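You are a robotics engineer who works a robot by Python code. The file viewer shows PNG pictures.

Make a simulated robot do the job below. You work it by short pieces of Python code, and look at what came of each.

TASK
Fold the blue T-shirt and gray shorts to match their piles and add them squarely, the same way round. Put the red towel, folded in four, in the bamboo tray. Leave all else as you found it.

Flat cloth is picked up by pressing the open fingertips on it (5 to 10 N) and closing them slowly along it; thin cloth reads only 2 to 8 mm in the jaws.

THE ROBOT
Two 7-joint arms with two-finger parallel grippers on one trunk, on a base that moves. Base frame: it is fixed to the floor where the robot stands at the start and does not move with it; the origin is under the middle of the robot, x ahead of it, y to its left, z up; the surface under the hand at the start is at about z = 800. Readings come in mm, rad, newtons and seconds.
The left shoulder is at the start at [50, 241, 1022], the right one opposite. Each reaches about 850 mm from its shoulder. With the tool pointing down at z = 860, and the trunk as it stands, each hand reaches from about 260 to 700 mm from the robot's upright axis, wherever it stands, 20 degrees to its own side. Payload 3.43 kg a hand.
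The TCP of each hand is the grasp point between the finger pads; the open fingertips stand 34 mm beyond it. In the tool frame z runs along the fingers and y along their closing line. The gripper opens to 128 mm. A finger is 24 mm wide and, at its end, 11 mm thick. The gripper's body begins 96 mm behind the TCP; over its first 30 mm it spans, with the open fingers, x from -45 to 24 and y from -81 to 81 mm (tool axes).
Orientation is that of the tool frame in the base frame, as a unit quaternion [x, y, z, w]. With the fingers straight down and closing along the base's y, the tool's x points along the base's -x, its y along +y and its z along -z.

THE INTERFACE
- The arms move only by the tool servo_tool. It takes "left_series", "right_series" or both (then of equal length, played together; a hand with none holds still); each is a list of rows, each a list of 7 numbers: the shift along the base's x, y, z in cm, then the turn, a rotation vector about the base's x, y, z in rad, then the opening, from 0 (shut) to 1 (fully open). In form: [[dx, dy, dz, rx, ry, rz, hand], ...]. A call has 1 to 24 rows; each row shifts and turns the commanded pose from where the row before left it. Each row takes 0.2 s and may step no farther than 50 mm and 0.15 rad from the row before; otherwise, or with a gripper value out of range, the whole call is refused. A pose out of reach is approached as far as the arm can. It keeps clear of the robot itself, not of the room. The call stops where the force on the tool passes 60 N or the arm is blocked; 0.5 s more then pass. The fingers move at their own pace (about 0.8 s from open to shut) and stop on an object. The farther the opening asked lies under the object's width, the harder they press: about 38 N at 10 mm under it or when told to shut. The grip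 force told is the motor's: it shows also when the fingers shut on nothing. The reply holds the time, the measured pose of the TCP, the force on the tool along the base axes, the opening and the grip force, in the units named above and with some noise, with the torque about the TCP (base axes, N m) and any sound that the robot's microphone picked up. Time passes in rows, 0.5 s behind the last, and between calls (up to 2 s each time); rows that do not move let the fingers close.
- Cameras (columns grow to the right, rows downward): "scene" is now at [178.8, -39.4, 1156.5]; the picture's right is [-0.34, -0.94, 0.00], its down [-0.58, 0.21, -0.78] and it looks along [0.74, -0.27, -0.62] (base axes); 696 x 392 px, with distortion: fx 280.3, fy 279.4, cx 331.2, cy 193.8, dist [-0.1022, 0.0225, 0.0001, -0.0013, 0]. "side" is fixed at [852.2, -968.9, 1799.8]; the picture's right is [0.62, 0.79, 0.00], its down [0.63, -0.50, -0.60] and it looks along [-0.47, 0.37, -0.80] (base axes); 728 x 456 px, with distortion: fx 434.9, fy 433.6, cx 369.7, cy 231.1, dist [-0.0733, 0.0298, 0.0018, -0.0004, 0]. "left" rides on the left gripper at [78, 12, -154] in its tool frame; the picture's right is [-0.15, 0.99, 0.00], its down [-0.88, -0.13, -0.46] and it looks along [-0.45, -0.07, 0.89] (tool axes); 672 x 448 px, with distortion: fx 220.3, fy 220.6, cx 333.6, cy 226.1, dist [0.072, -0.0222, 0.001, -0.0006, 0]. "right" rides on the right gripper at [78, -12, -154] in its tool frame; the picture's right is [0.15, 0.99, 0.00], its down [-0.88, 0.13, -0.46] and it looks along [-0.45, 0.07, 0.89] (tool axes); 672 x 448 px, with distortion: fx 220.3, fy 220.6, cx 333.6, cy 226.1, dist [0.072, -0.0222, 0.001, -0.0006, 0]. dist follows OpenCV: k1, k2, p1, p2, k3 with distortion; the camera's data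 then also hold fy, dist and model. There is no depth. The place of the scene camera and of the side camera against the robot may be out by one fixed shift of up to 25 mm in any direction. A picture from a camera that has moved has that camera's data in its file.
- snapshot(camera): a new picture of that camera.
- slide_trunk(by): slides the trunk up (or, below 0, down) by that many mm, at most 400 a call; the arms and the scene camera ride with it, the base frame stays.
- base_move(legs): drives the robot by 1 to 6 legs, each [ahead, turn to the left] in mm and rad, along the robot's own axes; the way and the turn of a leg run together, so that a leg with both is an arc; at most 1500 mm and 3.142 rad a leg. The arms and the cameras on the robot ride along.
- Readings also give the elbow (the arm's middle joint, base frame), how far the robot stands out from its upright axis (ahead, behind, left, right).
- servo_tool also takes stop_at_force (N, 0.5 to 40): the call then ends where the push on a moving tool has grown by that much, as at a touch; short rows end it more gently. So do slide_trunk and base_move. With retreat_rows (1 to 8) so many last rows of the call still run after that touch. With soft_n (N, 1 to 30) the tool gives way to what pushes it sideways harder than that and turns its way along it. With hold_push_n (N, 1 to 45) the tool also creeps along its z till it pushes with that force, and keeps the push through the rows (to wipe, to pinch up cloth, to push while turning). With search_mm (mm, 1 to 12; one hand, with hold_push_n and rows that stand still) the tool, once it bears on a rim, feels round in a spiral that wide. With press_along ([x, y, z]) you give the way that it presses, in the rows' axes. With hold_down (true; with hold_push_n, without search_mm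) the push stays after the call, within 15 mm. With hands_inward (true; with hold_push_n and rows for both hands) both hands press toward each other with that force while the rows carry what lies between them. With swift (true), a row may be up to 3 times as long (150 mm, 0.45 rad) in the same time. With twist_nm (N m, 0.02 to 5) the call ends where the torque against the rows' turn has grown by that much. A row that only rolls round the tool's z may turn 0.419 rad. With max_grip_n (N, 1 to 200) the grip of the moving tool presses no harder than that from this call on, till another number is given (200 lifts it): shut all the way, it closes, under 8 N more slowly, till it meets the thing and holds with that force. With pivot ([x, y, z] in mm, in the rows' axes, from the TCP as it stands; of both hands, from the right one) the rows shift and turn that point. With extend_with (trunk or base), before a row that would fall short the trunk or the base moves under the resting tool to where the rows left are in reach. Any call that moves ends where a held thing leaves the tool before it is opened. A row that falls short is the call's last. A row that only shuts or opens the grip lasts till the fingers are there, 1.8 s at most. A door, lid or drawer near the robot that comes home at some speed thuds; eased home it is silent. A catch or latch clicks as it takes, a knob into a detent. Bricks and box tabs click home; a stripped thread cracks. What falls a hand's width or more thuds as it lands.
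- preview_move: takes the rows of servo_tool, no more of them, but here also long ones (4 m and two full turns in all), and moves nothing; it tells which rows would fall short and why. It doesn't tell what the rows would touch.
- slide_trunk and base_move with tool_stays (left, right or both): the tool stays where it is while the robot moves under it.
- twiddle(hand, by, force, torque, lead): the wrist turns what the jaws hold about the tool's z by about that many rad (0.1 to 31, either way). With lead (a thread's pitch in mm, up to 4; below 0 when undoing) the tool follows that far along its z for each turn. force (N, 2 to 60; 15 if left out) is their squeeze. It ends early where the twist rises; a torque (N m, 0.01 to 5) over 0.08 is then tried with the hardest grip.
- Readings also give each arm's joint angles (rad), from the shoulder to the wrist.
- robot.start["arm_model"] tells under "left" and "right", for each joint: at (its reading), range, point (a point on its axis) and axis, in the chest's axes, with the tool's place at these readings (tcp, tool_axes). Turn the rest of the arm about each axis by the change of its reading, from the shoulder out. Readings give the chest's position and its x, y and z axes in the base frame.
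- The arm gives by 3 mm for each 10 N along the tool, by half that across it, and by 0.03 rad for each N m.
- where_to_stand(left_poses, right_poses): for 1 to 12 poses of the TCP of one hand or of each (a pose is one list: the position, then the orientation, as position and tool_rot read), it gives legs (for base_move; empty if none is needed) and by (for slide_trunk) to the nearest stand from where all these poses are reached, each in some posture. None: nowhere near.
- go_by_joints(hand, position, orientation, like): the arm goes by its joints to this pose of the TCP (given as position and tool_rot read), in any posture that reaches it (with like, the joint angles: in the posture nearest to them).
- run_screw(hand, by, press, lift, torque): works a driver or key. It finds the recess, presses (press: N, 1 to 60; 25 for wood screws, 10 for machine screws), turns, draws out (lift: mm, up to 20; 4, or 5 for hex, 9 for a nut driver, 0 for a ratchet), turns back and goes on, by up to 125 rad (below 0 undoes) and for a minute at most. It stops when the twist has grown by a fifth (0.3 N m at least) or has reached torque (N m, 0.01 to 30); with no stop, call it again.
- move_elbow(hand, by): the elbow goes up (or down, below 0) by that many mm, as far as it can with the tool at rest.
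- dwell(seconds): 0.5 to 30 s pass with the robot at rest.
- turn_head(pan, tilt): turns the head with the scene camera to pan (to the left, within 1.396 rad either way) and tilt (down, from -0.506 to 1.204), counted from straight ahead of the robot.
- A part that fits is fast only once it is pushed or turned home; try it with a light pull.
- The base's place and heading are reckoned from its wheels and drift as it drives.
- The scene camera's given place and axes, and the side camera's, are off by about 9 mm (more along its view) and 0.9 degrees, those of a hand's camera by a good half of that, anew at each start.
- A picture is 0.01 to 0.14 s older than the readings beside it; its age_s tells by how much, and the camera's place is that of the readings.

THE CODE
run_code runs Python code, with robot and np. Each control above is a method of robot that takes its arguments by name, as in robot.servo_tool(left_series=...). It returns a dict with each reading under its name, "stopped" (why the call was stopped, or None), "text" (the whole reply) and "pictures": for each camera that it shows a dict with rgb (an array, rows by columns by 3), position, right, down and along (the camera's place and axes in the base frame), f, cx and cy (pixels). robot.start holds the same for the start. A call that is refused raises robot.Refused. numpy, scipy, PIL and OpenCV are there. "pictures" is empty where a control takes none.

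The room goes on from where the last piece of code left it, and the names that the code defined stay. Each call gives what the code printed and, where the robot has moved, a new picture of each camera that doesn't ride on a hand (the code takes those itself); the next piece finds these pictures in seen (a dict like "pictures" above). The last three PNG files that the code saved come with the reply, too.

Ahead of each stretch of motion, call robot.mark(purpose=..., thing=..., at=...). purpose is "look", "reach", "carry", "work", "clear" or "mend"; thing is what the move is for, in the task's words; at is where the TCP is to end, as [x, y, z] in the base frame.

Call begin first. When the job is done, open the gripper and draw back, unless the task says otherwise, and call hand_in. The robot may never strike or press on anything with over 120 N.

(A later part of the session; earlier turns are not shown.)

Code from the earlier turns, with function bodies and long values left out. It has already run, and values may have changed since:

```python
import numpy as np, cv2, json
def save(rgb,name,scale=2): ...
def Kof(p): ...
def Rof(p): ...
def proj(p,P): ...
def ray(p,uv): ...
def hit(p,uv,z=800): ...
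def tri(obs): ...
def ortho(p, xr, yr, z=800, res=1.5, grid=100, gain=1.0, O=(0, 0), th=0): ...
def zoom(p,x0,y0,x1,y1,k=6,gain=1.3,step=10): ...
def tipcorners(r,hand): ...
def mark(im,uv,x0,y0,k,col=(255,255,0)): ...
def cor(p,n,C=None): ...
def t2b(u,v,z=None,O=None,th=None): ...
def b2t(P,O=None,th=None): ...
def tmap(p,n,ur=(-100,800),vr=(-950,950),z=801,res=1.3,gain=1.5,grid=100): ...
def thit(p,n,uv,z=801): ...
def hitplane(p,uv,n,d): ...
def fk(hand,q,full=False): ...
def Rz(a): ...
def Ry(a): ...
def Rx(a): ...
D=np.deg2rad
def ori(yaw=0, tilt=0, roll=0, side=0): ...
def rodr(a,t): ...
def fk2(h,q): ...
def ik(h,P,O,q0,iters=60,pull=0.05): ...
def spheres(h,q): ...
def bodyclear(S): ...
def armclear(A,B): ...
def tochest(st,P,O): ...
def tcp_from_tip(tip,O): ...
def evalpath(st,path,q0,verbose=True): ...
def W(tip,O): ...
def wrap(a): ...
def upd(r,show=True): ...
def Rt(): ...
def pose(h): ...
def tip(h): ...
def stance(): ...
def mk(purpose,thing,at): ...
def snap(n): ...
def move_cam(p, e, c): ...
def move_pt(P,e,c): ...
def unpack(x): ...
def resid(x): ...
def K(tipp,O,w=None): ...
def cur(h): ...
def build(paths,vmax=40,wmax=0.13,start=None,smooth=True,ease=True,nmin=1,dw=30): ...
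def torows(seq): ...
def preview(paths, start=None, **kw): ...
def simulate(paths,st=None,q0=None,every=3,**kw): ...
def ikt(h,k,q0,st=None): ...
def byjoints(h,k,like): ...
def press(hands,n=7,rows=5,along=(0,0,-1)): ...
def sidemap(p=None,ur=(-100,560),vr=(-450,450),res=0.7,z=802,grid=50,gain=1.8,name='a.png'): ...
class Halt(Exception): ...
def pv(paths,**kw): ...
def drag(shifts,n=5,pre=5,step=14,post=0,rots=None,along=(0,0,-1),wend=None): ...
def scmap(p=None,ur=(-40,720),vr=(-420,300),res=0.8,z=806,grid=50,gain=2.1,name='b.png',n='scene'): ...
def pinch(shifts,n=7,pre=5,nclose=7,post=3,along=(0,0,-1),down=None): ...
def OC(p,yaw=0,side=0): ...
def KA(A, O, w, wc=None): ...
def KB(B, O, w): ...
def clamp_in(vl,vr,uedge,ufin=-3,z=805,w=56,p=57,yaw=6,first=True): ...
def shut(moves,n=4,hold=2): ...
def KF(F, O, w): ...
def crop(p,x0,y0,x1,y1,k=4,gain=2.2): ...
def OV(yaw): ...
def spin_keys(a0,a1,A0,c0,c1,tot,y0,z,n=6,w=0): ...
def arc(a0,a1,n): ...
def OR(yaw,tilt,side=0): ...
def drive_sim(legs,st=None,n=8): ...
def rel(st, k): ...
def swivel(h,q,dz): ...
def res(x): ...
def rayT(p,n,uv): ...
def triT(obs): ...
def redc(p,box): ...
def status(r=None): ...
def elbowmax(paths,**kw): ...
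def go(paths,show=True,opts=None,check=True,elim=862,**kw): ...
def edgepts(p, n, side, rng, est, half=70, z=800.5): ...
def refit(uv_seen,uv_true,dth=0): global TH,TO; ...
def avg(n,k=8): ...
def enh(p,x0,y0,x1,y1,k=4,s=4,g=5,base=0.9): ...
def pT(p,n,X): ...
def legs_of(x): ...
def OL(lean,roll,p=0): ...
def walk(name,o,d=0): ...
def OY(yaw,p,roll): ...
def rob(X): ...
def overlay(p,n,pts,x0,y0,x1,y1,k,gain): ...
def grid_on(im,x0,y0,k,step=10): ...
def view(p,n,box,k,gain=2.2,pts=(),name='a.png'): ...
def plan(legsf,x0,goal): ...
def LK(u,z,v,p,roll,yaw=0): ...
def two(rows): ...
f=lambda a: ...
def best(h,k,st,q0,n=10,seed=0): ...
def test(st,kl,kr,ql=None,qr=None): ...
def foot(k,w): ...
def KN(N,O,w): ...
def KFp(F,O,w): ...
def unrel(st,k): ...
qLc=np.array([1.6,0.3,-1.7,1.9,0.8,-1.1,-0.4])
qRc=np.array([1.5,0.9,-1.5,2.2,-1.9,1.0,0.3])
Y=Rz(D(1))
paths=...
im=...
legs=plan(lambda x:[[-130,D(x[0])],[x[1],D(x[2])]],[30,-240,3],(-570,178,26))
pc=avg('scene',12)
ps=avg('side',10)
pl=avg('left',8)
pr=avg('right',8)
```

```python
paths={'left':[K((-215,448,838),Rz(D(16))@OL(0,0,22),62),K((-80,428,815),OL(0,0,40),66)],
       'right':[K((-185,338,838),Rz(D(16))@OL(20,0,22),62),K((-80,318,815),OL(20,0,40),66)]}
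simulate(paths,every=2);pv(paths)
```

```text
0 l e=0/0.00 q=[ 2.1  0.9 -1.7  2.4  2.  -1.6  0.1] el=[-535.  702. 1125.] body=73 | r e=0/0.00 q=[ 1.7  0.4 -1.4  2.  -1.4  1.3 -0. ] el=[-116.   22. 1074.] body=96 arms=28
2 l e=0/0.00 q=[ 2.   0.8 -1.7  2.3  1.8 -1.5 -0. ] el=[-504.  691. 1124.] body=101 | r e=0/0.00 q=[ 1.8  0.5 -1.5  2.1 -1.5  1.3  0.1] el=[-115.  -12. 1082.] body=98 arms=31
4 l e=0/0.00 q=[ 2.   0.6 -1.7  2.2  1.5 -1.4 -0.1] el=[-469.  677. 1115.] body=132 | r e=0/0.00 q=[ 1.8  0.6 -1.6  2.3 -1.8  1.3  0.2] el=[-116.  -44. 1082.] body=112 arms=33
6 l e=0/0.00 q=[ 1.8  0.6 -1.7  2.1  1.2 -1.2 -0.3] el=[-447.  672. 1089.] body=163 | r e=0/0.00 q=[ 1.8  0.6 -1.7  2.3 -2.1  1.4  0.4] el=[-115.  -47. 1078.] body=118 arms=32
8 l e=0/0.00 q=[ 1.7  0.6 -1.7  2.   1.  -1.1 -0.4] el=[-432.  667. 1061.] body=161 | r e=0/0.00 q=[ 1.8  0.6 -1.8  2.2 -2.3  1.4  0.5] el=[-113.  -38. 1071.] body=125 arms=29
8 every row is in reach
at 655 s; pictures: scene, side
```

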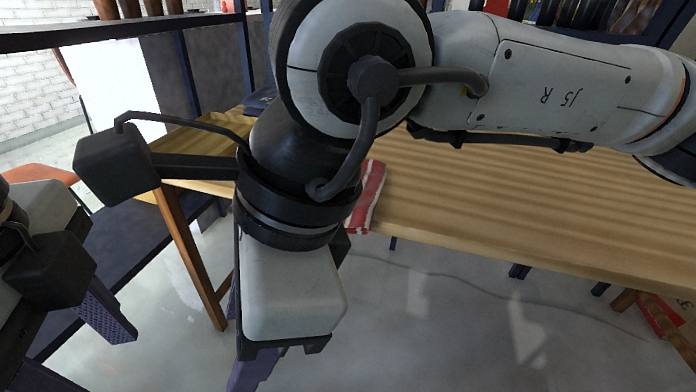

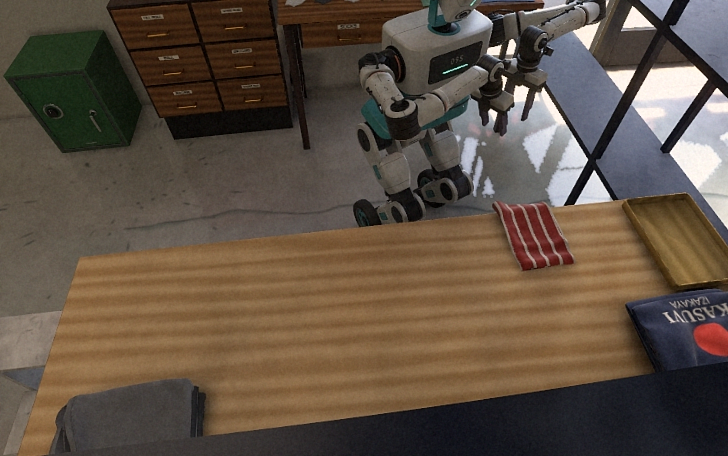

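```python
go(paths)
pc=avg('scene',12);ps=avg('side',10);pl=avg('left',12);pr=avg('right',12)
view(pl,'left',(250,60,520,320),4,gain=1.5,name='a.png')
view(pr,'right',(250,0,520,280),4,gain=1.8,name='b.png')
view(pc,'scene',(220,130,440,290),5,gain=1.8,name='c.png')
```

```text
rows 8
l tip [-79.9 428.2 814.8] z [ 0.64  0.   -0.77] F [-0.2 -3.1  0.6] w 65.1 g 0.1 q [ 1.81  0.52 -1.83  1.99  1.04 -1.05 -0.32] el [-430.  663. 1081.]
r tip [-79.7 317.9 814.8] z [ 0.6   0.35 -0.72] F [-1.7 -0.   0.6] w 65.8 g 0.0 q [ 1.71  0.58 -1.74  2.26 -2.31  1.46  0.48] el [-113.  -44. 1052.]
stance [-564.1  181.9   24.5 1018.9] t 657.0 stopped None []
at 657 s; pictures: scene, side, a.png, b.png, c.png
```

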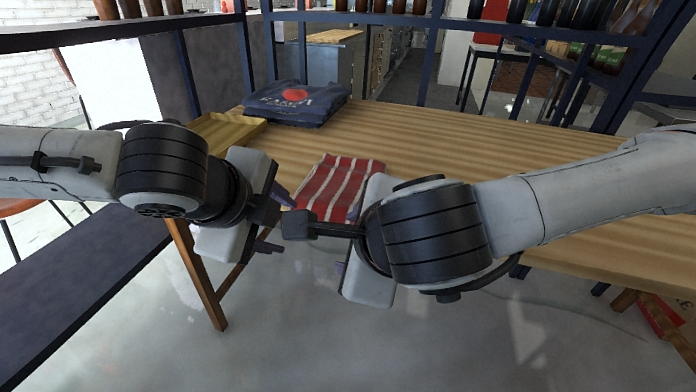

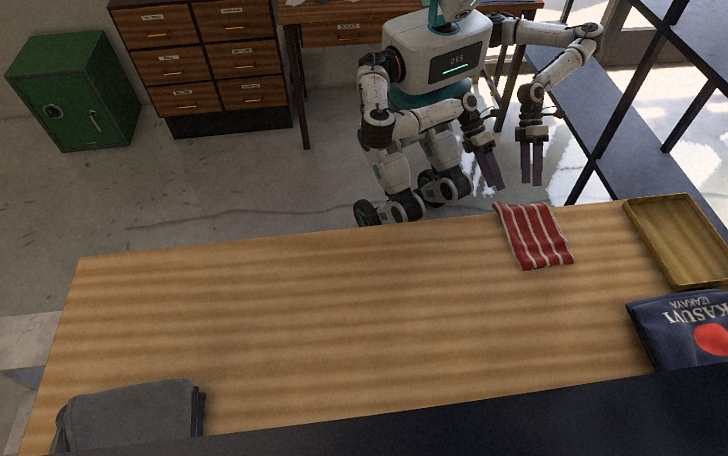

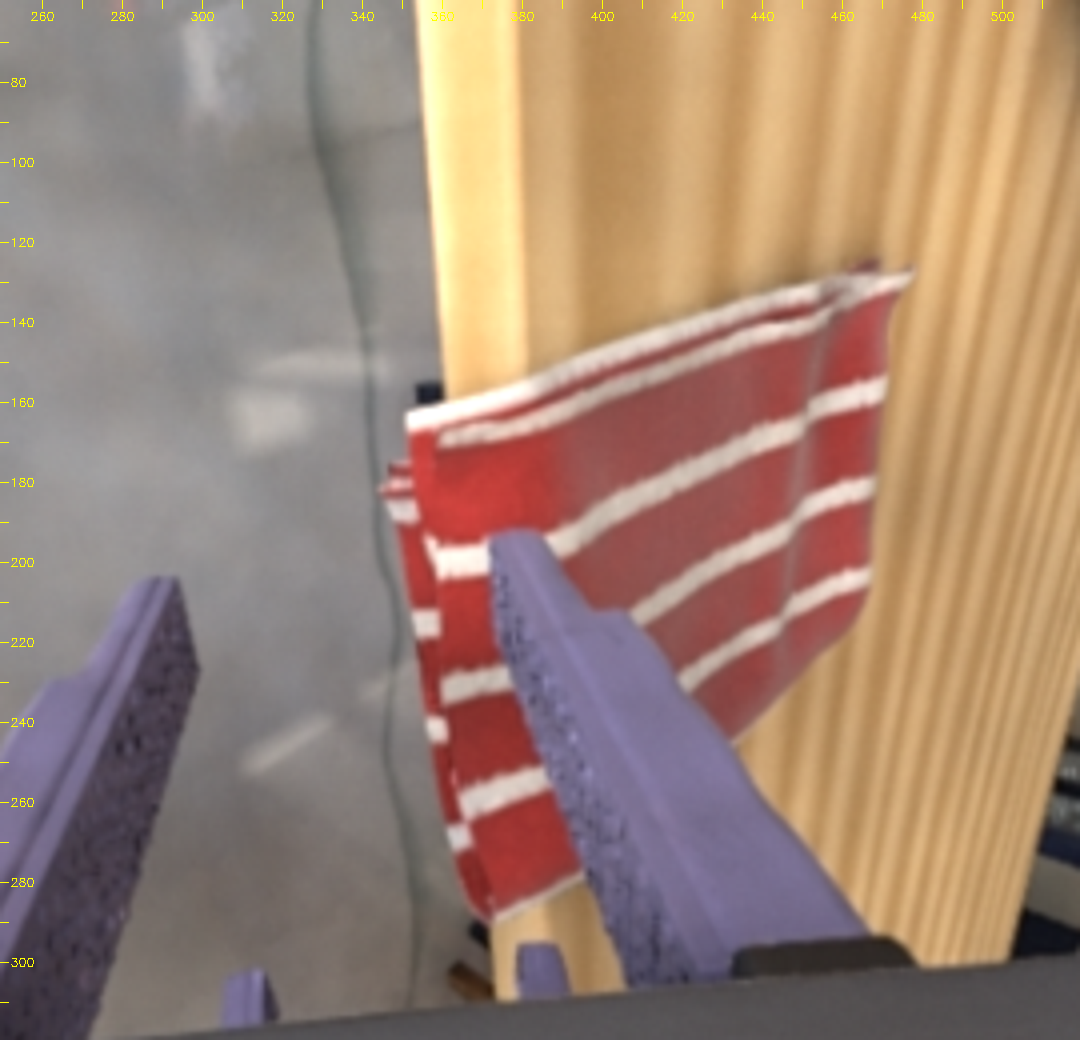

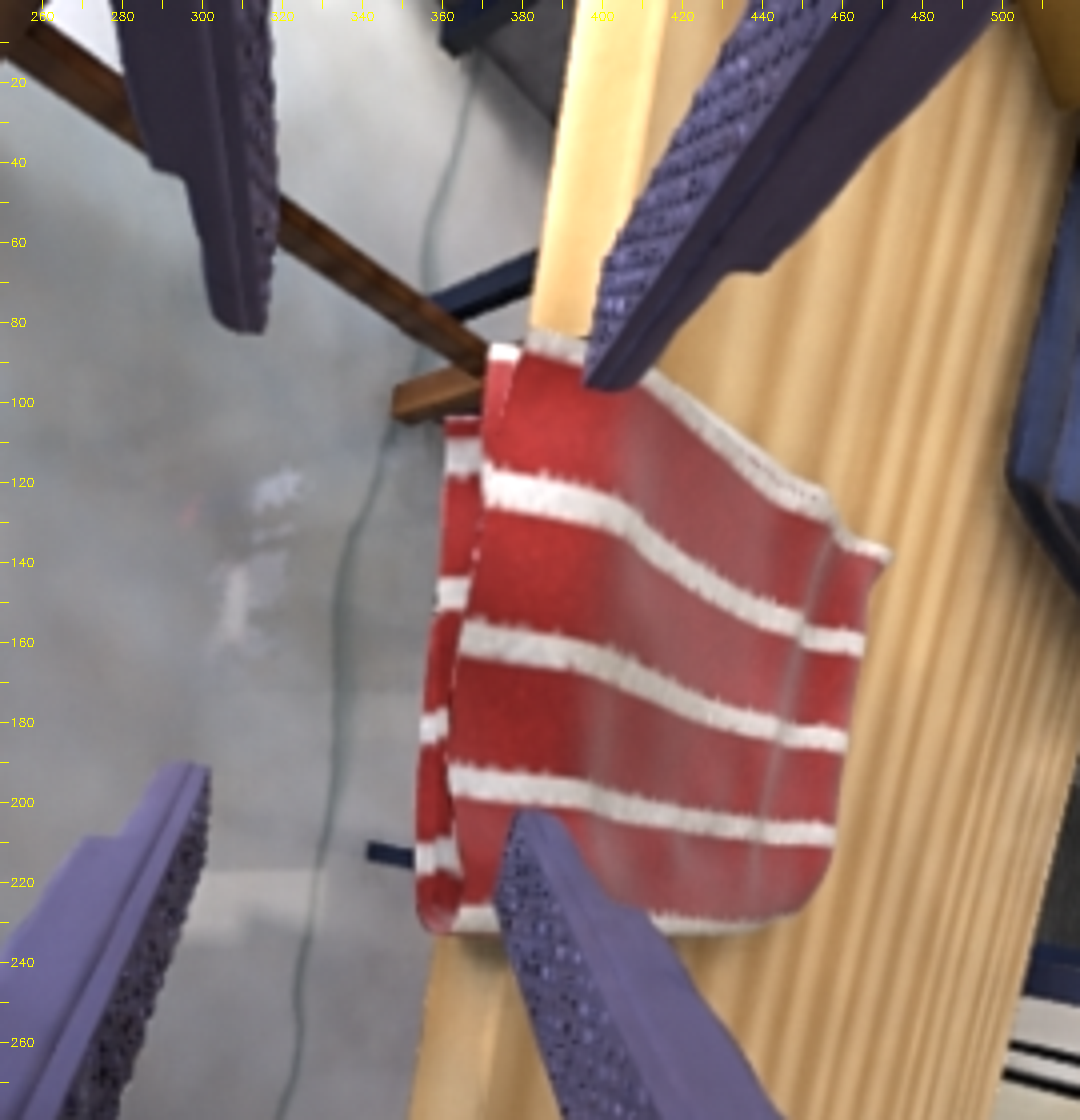

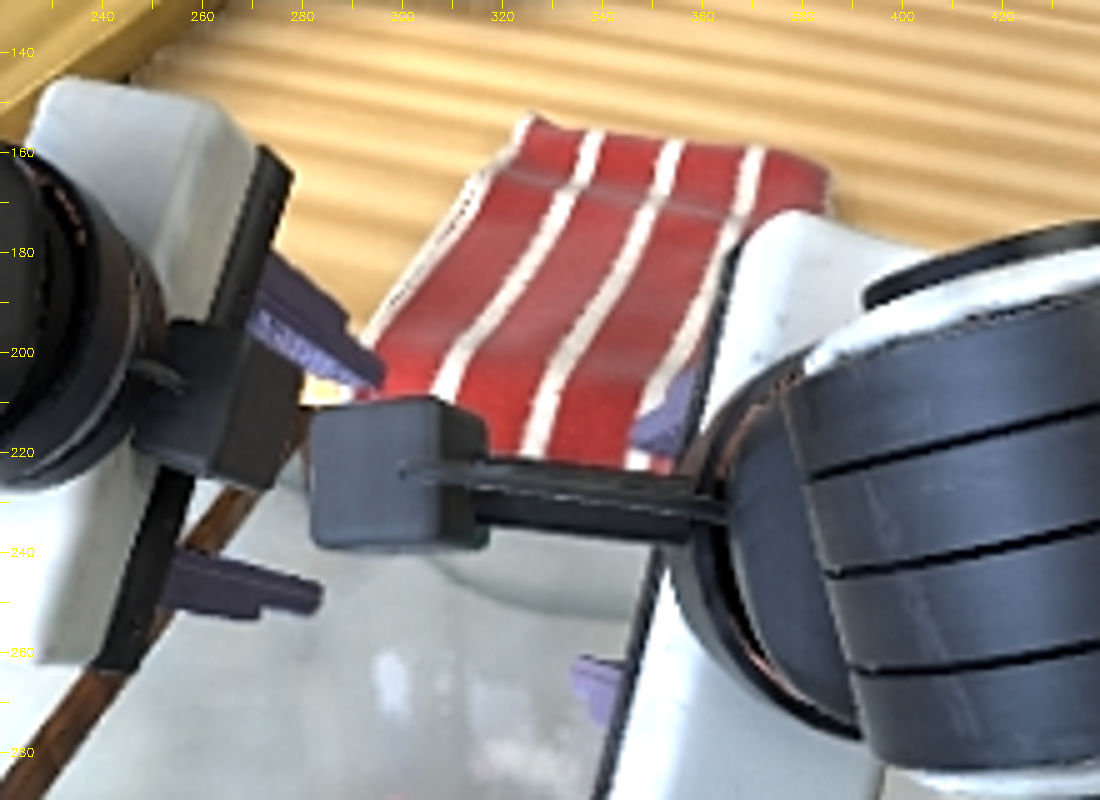

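```python
for nm,a,b in[('bottom S0',(349,187),(361,114)),('bottom S1',(353,215),(359,148)),('bottom S2',(356,242),(355,181)),('bottom S3',(361,269),(354,214)),('top S7',(359,200),(371,121)),('top S6',(360,232),(365,158)),('top S5',(365,261),(362,194)),('2nd S8',(352,164),(372,87)),('top S8',(360,169),(381,85)),('fold',(372,290),(357,231)),('far left',(477,127),(472,138))]:
    print(nm,triT([(pl,'left',a),(pr,'right',b)]))
print('edge top L',thit(pl,'left',[(378.5,70),(381,140),(387,295)],800).round(1).tolist())
print('edge top R',thit(pr,'right',[(414,15),(410,50),(374,245),(369,275)],800).round(1).tolist())
for z in(765,770,775): print(z,thit(pl,'left',[(354,70),(360,145)],z).round(1).tolist(),thit(pr,'right',[(391,15),(383,75),(353,270)],z).round(1).tolist())
```

```text
bottom S0 (array([-24.6, 425.2, 773.3]), [1.3, 1.3])
bottom S1 (array([-22.3, 389. , 774.2]), [0.1, 0.1])
bottom S2 (array([-23.2, 351.2, 775.9]), [0.3, 0.3])
bottom S3 (array([-25.8, 312.9, 783.6]), [1.0, 1.0])
top S7 (array([-27.6, 413.9, 791.7]), [0.7, 0.7])
top S6 (array([-30.6, 375.1, 792.8]), [0.2, 0.2])
top S5 (array([-31.9, 336.3, 797.7]), [0.1, 0.1])
2nd S8 (array([-23.5, 451.5, 781.9]), [0.6, 0.6])
top S8 (array([-26.7, 448.2, 796.6]), [0.5, 0.5])
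fold (array([-34.5, 295.8, 804.3]), [2.6, 2.6])
far left (array([188.9, 452.5, 817. ]), [0.4, 0.4])
edge top L [[3.2, 528.1, 800.0], [3.9, 470.1, 800.0], [3.3, 256.4, 800.0]]
edge top R [[3.3, 526.6, 800.0], [6.9, 495.7, 800.0], [1.5, 278.5, 800.0], [1.0, 240.6, 800.0]]
765 [[8.0, 534.9, 765.0], [8.7, 464.3, 765.0]] [[7.6, 545.2, 765.0], [10.3, 483.2, 765.0], [10.9, 234.0, 765.0]]
770 [[3.0, 534.0, 770.0], [3.6, 465.3, 770.0]] [[1.8, 539.5, 770.0], [4.4, 479.2, 770.0], [5.0, 236.4, 770.0]]
775 [[-2.1, 533.2, 775.0], [-1.5, 466.3, 775.0]] [[-4.0, 533.9, 775.0], [-1.4, 475.1, 775.0], [-0.9, 238.7, 775.0]]
at 657 s; pictures: none, as the robot has not moved
```

```python
ck=[((-58,752),48,86),((-30,748),54,90),((-8,757),56,90),((-15,778),56,72),((-13,796),56,46)]
pa={'left':[KN((u,421,z),OL(0,0,p_),w) for (u,z),p_,w in ck],'right':[KN((u-1,316,z+3),OL(20,0,p_),w) for (u,z),p_,w in ck]}
pb={'left':[KN((-6,421,805),OL(0,0,56),20),KN((-3,421,809),OL(0,0,56),9)],'right':[KN((-7,316,808),OL(20,0,56),20),KN((-4,316,812),OL(20,0,56),9)]}
simulate({h:pa[h]+pb[h] for h in pa},every=3,vmax=20);pv({h:pa[h]+pb[h] for h in pa},vmax=20)
```

```text
0 l e=0/0.00 q=[ 1.8  0.5 -1.8  2.   1.  -1.1 -0.3] el=[-432.  664. 1076.] body=159 | r e=0/0.00 q=[ 1.7  0.6 -1.8  2.2 -2.3  1.5  0.5] el=[-111.  -42. 1055.] body=126 arms=30
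3 l e=0/0.00 q=[ 1.6  0.5 -1.8  1.9  0.8 -1.  -0.3] el=[-415.  657. 1032.] body=155 | r e=0/0.00 q=[ 1.7  0.6 -1.9  2.2 -2.5  1.4  0.5] el=[-110.  -43. 1042.] body=140 arms=24
6 l e=0/0.00 q=[ 1.5  0.4 -1.7  1.8  0.5 -0.9 -0.3] el=[-403.  644.  996.] body=148 | r e=0/0.00 q=[ 1.7  0.6 -2.   2.1 -2.7  1.4  0.5] el=[-110.  -46. 1038.] body=165 arms=24
9 l e=0/0.00 q=[ 1.5  0.5 -1.7  1.9  0.5 -1.  -0.3] el=[-412.  653.  997.] body=153 | r e=0/0.00 q=[ 1.7  0.6 -1.9  2.2 -2.7  1.4  0.5] el=[-111.  -43. 1053.] body=153 arms=24
10 l e=0/0.00 q=[ 1.5  0.5 -1.6  1.9  0.5 -1.  -0.3] el=[-413.  653.  993.] body=153 | r e=0/0.00 q=[ 1.7  0.6 -2.   2.2 -2.7  1.4  0.5] el=[-111.  -43. 1053.] body=153 arms=24
10 every row is in reach
at 657 s; pictures: scene, side
```

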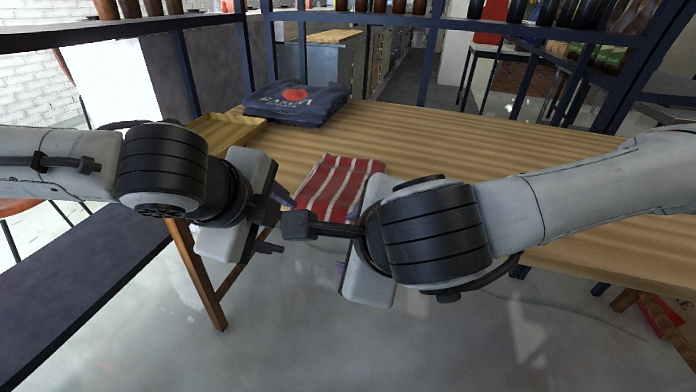

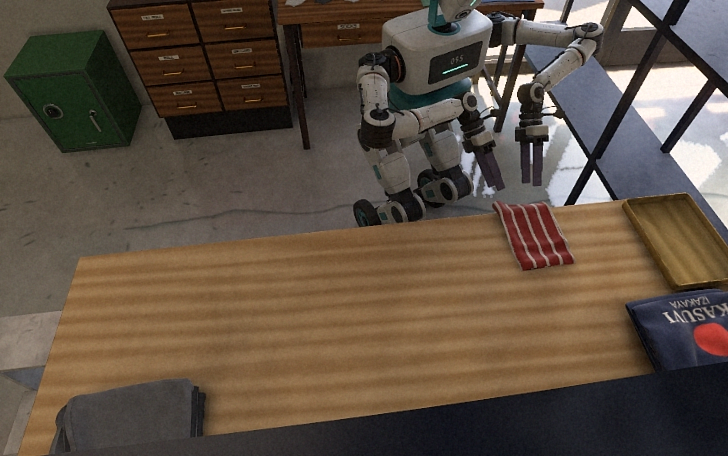

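```python
ck=[((-62,760),48,96),((-32,752),54,98),((-8,757),56,94),((-15,778),56,72),((-13,795),56,46)]
pa={'left':[KN((u,421,z),OL(0,0,p_),w) for (u,z),p_,w in ck],'right':[KN((u-1,316,z+3),OL(20,0,p_),w) for (u,z),p_,w in ck]}
mk('reach','red towel',(-28,368,834))
go(pa,vmax=18,dw=14)
pl=avg('left',8);pr=avg('right',8)
im=np.hstack([crop(pl,260,130,420,300,4,1.5),crop(pr,260,90,420,260,4,1.8)]);save(im,'b.png',1)
```

```text
rows 10
l tip [ -0.1 421.2 814.2] z [ 0.83 -0.   -0.56] F [ 1.9 -3.2 -1.6] w 46.2 g 0.1 q [ 1.66  0.44 -1.84  1.85  0.57 -0.93 -0.13] el [-405.  650. 1038.]
r tip [ -1.  316.1 817.4] z [ 0.78  0.34 -0.52] F [ 0.4 -1.5 -0.1] w 46.2 g 0.1 q [ 1.67  0.6  -1.9   2.16 -2.68  1.44  0.46] el [-113.  -47. 1040.]
stance [-564.1  181.9   24.5 1018.6] t 659.5 stopped None []
at 659 s; pictures: scene, side, b.png
```

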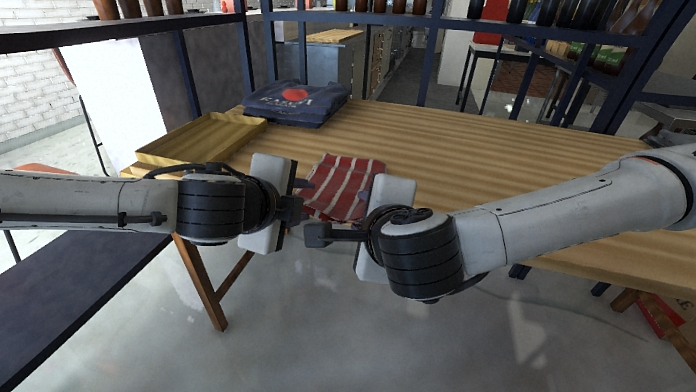

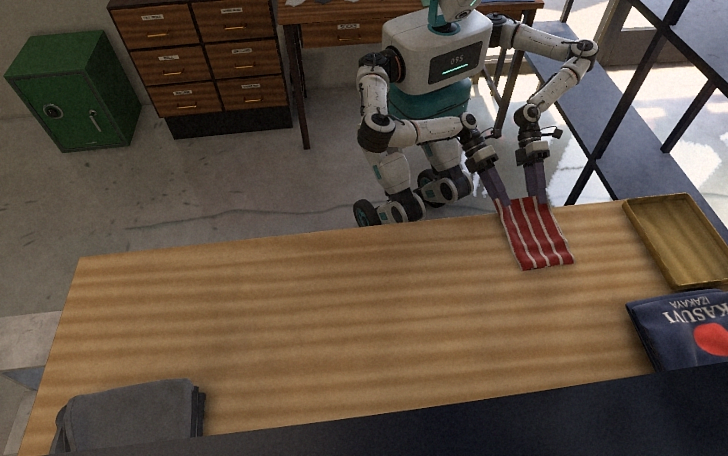

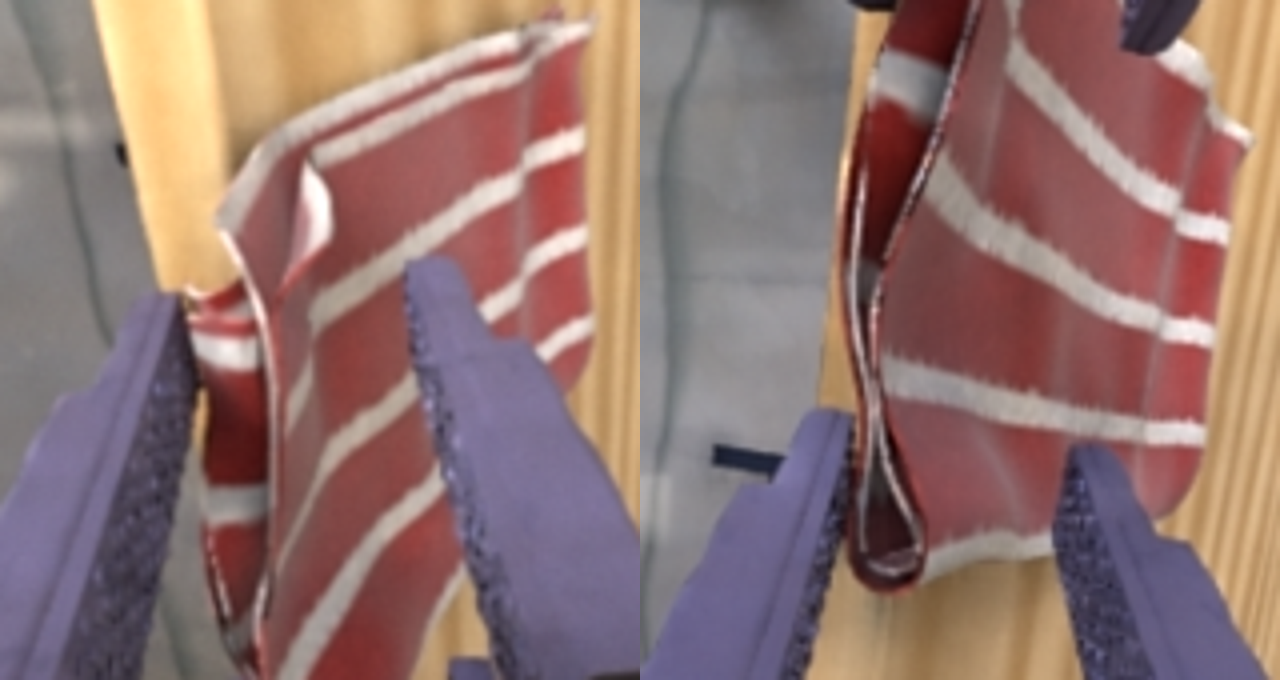

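```python
pl=avg('left',16);pr=avg('right',16)
X=triT([(pl,'left',(311,257)),(pr,'right',(318,108))]);print('bottom S1 end',X)
T,O=tip('left'),pose('left')[1];print('in left tool frame (x,y,z from tip)',(O.T@(X[0]-T)).round(1))
view(pr,'right',(280,10,400,180),6,gain=1.9,name='a.png')
view(pl,'left',(285,165,365,300),8,gain=1.6,name='b.png')
```

```text
bottom S1 end (array([-33.1, 390. , 806.8]), [0.3, 0.3])
in left tool frame (x,y,z from tip) [-31.2 -24.6 -23.2]
at 659 s; pictures: a.png, b.png
```

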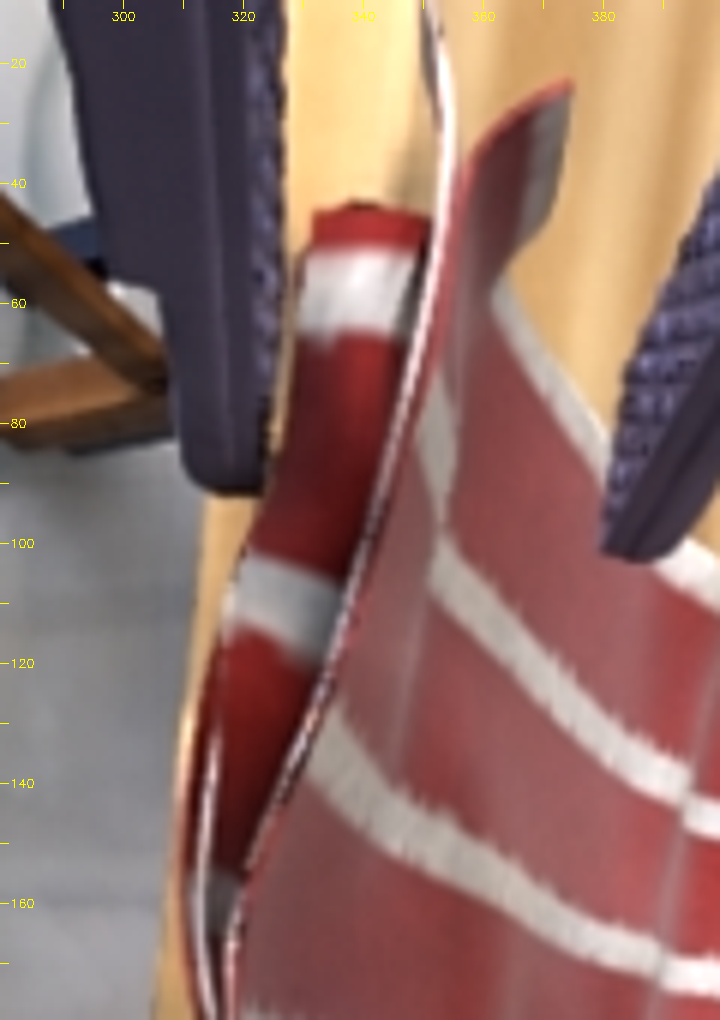

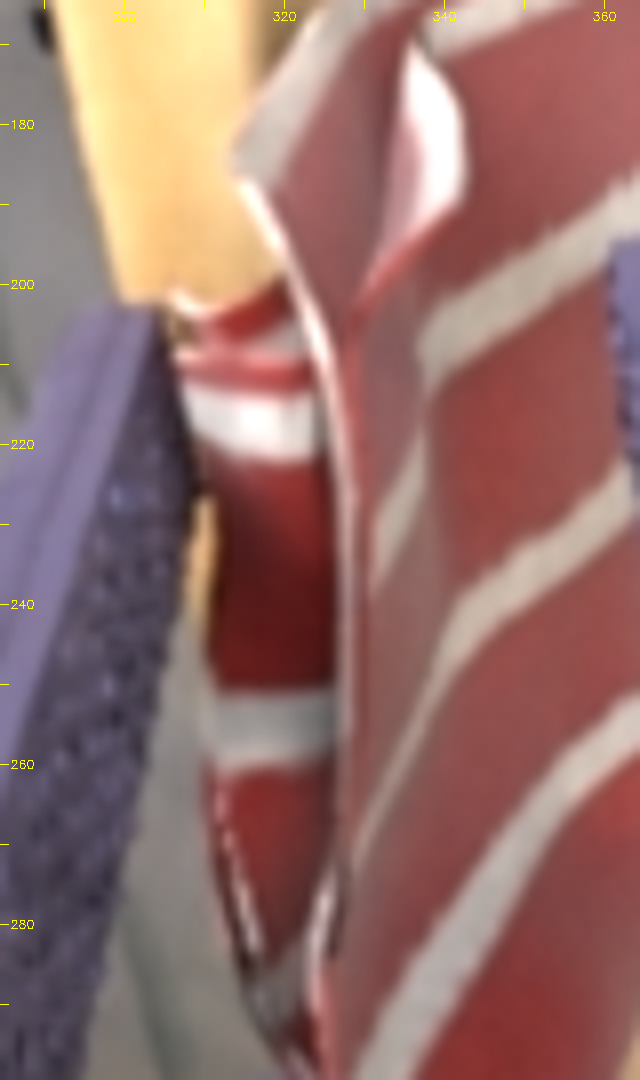

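```python
ck=[((-20,798),56,38),((-15,804),56,26),((-6,808),56,15)]
pb={'left':[KN((u,421,z),OL(0,0,p_),w) for (u,z),p_,w in ck],'right':[KN((u*0.6-4,316,z+3),OL(20,0,p_),w) for (u,z),p_,w in ck]}
mk('work','red towel',(-28,368,834))
go(pb,vmax=8,dw=8,show=False)
shut({'left':(1.5,0,-1),'right':(2.5,0,-1)},n=2,hold=3)
pl=avg('left',8);pr=avg('right',8)
im=np.hstack([crop(pl,260,130,420,300,4,1.5),crop(pr,260,60,420,230,4,1.8)]);save(im,'b.png',1)
```

```text
l tip [ -0.5 420.5 813.2] z [ 0.83 -0.   -0.56] F [ 0.2 -3.4 -0.5] w 4.9 g 21.7 q [ 1.65  0.44 -1.84  1.85  0.56 -0.94 -0.13] el [-405.  650. 1036.]
r tip [ -1.4 315.9 816.2] z [ 0.78  0.34 -0.52] F [ 0.6 -1.9  0.9] w 6.3 g 5.1 q [ 1.67  0.6  -1.9   2.17 -2.69  1.44  0.45] el [-113.  -49. 1039.]
stance [-564.1  181.9   24.5 1018.6] t 662.8 stopped None []
at 663 s; pictures: scene, side, b.png
```

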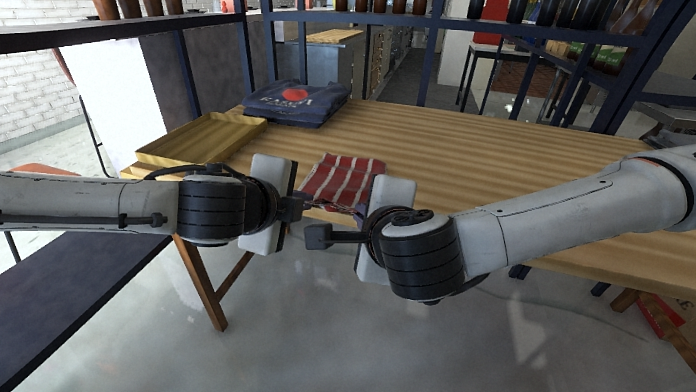

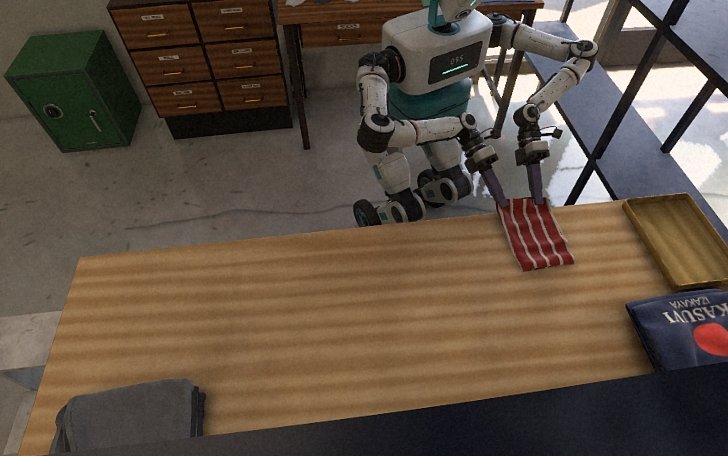

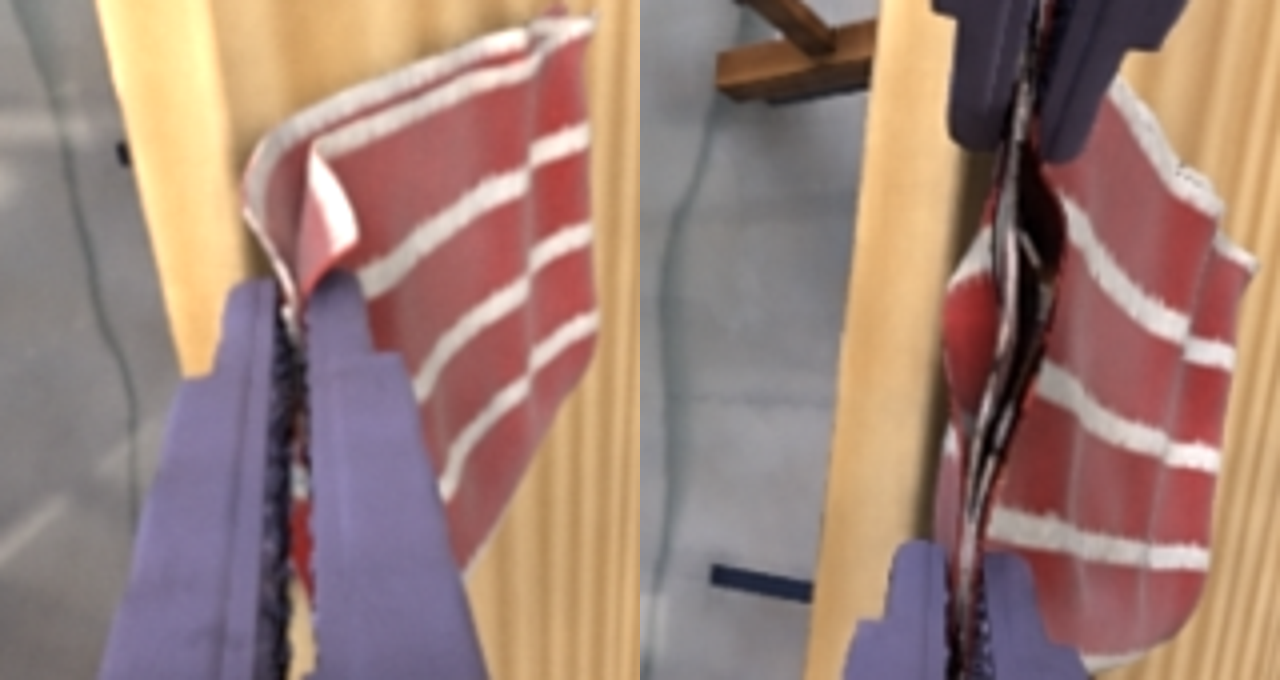

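```python
def pair(u,v_,z,p_,yaw=0,w=0,dl=0):
    R=Rz(D(yaw));return K((u,v_,z),R@OL(dl,0,p_),w),K(np.array([u,v_,z])+R@np.array([-1,-104.5,3]),R@OL(20+dl,0,p_),w)
def pp(keys):
    ks=[pair(*k) for k in keys];return {'left':[k[0] for k in ks],'right':[k[1] for k in ks]}
paths=pp([(-4,421,850,51),(-20,424,930,40),(-45,445,995,30)])
mk('carry','red towel',(-60,390,1025))
go(paths,vmax=26)
pl=avg('left',4);pr=avg('right',4);ps=avg('side',4)
im=np.hstack([crop(pl,240,110,440,310,3,1.5),crop(pr,240,60,440,260,3,1.8)]);save(im,'b.png',1)
view(ps,'side',(470,100,600,230),7,gain=2.0,name='a.png')
```

```text
rows 9
l tip [-45.2 444.9 995.1] z [ 0.5   0.   -0.87] F [-0.6 -1.9 -1.6] w 4.5 g 37.4 q [ 2.06  0.35 -1.59  1.43  1.68 -1.37 -0.88] el [-418.  615. 1159.]
r tip [-45.9 341.  997.8] z [ 0.47  0.34 -0.81] F [-0.6  0.1 -1.9] w 5.9 g 5.0 q [ 2.02  0.54 -1.46  1.8  -1.66  1.52  0.05] el [-136.  -40. 1140.]
stance [-564.1  181.9   24.5 1019. ] t 665.2 stopped None []
at 665 s; pictures: scene, side, b.png, a.png
```

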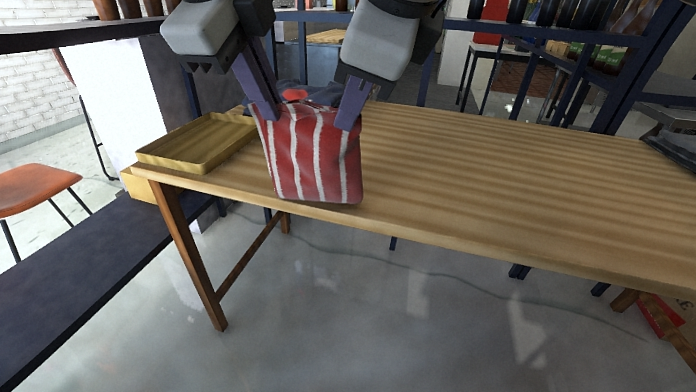

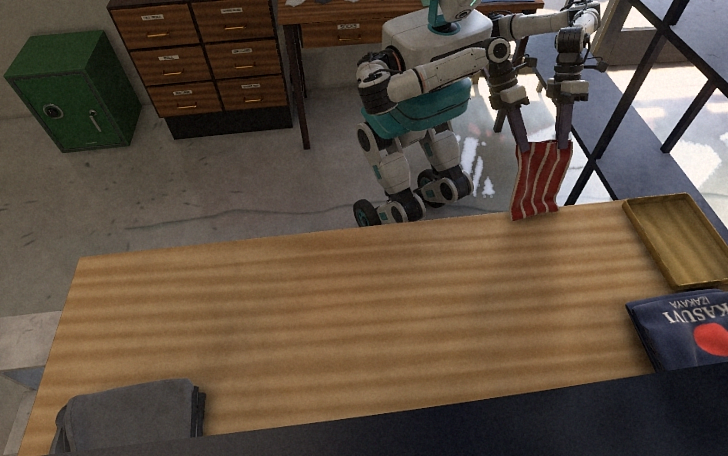

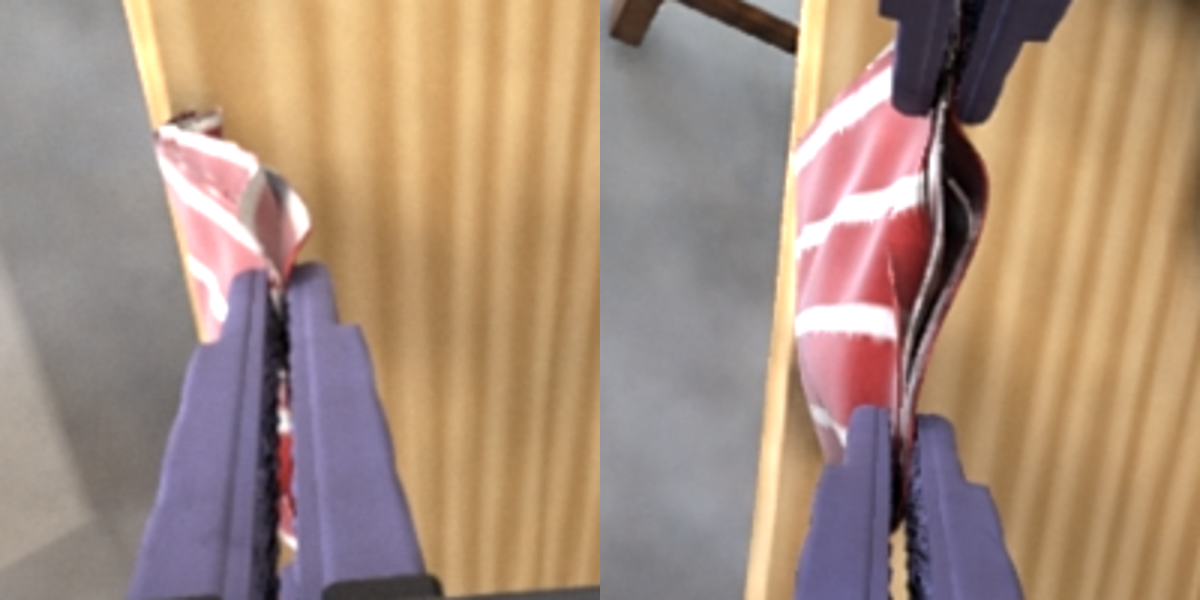

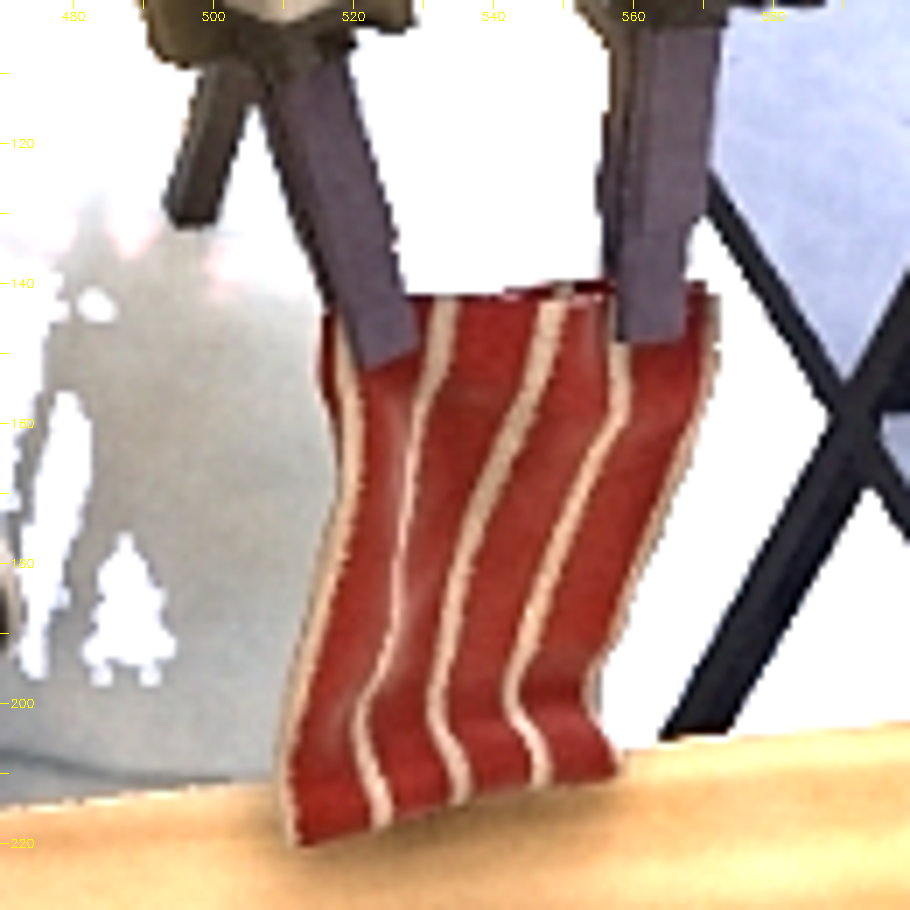

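```python
def pair(u,v_,z,p_,yaw=0,w=0,dl=0):
    R=Rz(D(yaw));return K((u,v_,z),R@OL(dl,0,p_),w),K(np.array([u,v_,z])+R@np.array([-1,-107,3]),R@OL(20+dl,0,p_),w)
paths=pp([(-78,480,990,25),(-90,580,945,15),(-90,655,905,8,0,0,1)])
q=simulate(paths,every=4,vmax=30)
mk('carry','red towel',(-85,770,940))
go(paths,vmax=30)
kl=unrel(stance(),cur('left'));print(kl[0].round())
F=(-228,360,24);S0=drive_sim([[-235,D(14)]],st=F,n=4)[-1];S0=(S0[0],S0[1],np.degrees(S0[2]));print(np.round(S0),rel(S0,kl)[0].round())
legs=plan(lambda x:[[x[0],D(x[1])],[x[2],D(x[3])]],[70,6,70,6],S0)
```

```text
0 l e=0/0.00 q=[ 2.1  0.4 -1.6  1.4  1.7 -1.4 -0.9] el=[-417.  615. 1156.] body=130 | r e=0/0.00 q=[ 2.   0.5 -1.5  1.8 -1.7  1.5  0.1] el=[-135.  -40. 1144.] body=151 arms=22
4 l e=0/0.00 q=[ 2.   0.5 -1.6  1.4  1.7 -1.5 -1.1] el=[-441.  647. 1139.] body=148 | r e=0/0.00 q=[ 2.   0.3 -1.5  1.6 -1.5  1.5  0.1] el=[-142.   31. 1152.] body=121 arms=26
8 l e=0/0.00 q=[ 1.9  0.5 -1.6  1.1  1.7 -1.6 -1.4] el=[-432.  652. 1113.] body=151 | r e=0/0.00 q=[ 1.9 -0.  -1.6  1.1 -1.5  1.4 -0. ] el=[-161.  123. 1122.] body=86 arms=26
10 l e=0/0.00 q=[ 1.9  0.5 -1.6  0.9  1.7 -1.7 -1.5] el=[-420.  646. 1104.] body=148 | r e=0/0.00 q=[ 1.9 -0.1 -1.6  0.9 -1.4  1.4 -0.1] el=[-178.  160. 1105.] body=70 arms=26
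rows 10
l tip [-90.1 655.  904.3] z [ 0.13  0.02 -0.99] F [ 0.2 -2.6  1.9] w 4.5 g 37.8 q [ 1.91  0.45 -1.71  0.93  1.78 -1.62 -1.52] el [-422.  646. 1111.]
r tip [-91.1 547.9 907.9] z [ 0.13  0.36 -0.92] F [-0.7 -0.2 -0.5] w 5.9 g 4.4 q [ 1.81 -0.12 -1.46  0.9  -1.53  1.4  -0.13] el [-175.  161. 1093.]
stance [-565.7  183.7   24.8 1018.8] t 668.0 stopped None []
[629. 229. 904.]
[-429.  239.   38.] [-74. 807. 904.]
[[76.0, -12.0], [73.0, 25.0]]
[[-566.0, 184.0, 25.0], [-548.0, 191.0, 22.0], [-531.0, 198.0, 19.0], [-512.0, 203.0, 16.0], [-494.0, 208.0, 13.0], [-477.0, 213.0, 19.0], [-460.0, 220.0, 25.0], [-444.0, 229.0, 32.0], [-429.0, 239.0, 38.0]]
at 668 s; pictures: scene, side
```

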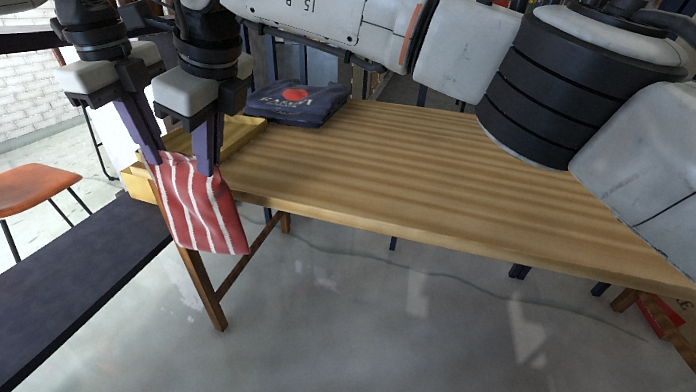

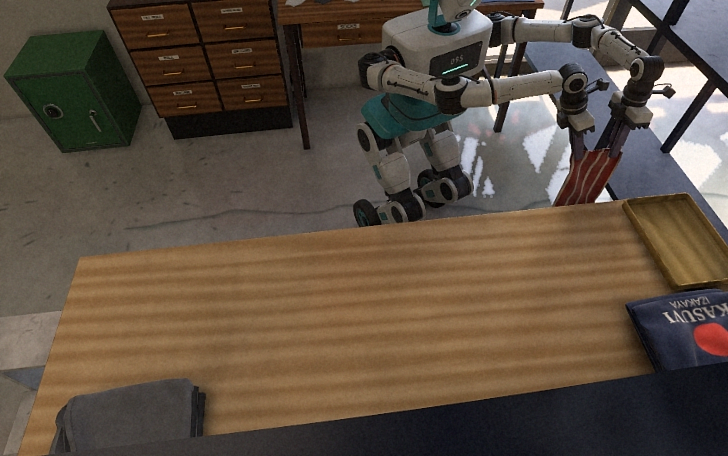

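```python
upd(robot.turn_head(pan=0.55,tilt=0.35),False)
pc=avg('scene',8);ps=avg('side',10)
view(pc,'scene',(0,0,696,392),2,gain=1.4,name='a.png')
view(ps,'side',(520,0,728,240),4,gain=1.6,name='b.png')
for uv in[(597,157),(575,195),(669,27),(700,62),(727,92),(640,10)]:
    c,d=rayT(ps,'side',uv);print(uv,[(c+d*(v_-c[1])/d[1]).round().tolist() for v_ in(935,955)])
```

```text
(597, 157) [[-442.0, 935.0, 532.0], [-463.0, 955.0, 509.0]]
(575, 195) [[-447.0, 935.0, 283.0], [-468.0, 955.0, 256.0]]
(669, 27) [[-440.0, 935.0, 1104.0], [-462.0, 955.0, 1092.0]]
(700, 62) [[-260.0, 935.0, 1092.0], [-278.0, 955.0, 1079.0]]
(727, 92) [[-124.0, 935.0, 1084.0], [-139.0, 955.0, 1071.0]]
(640, 10) [[-600.0, 935.0, 1081.0], [-625.0, 955.0, 1068.0]]
at 671 s; pictures: scene, side, a.png, b.png
```

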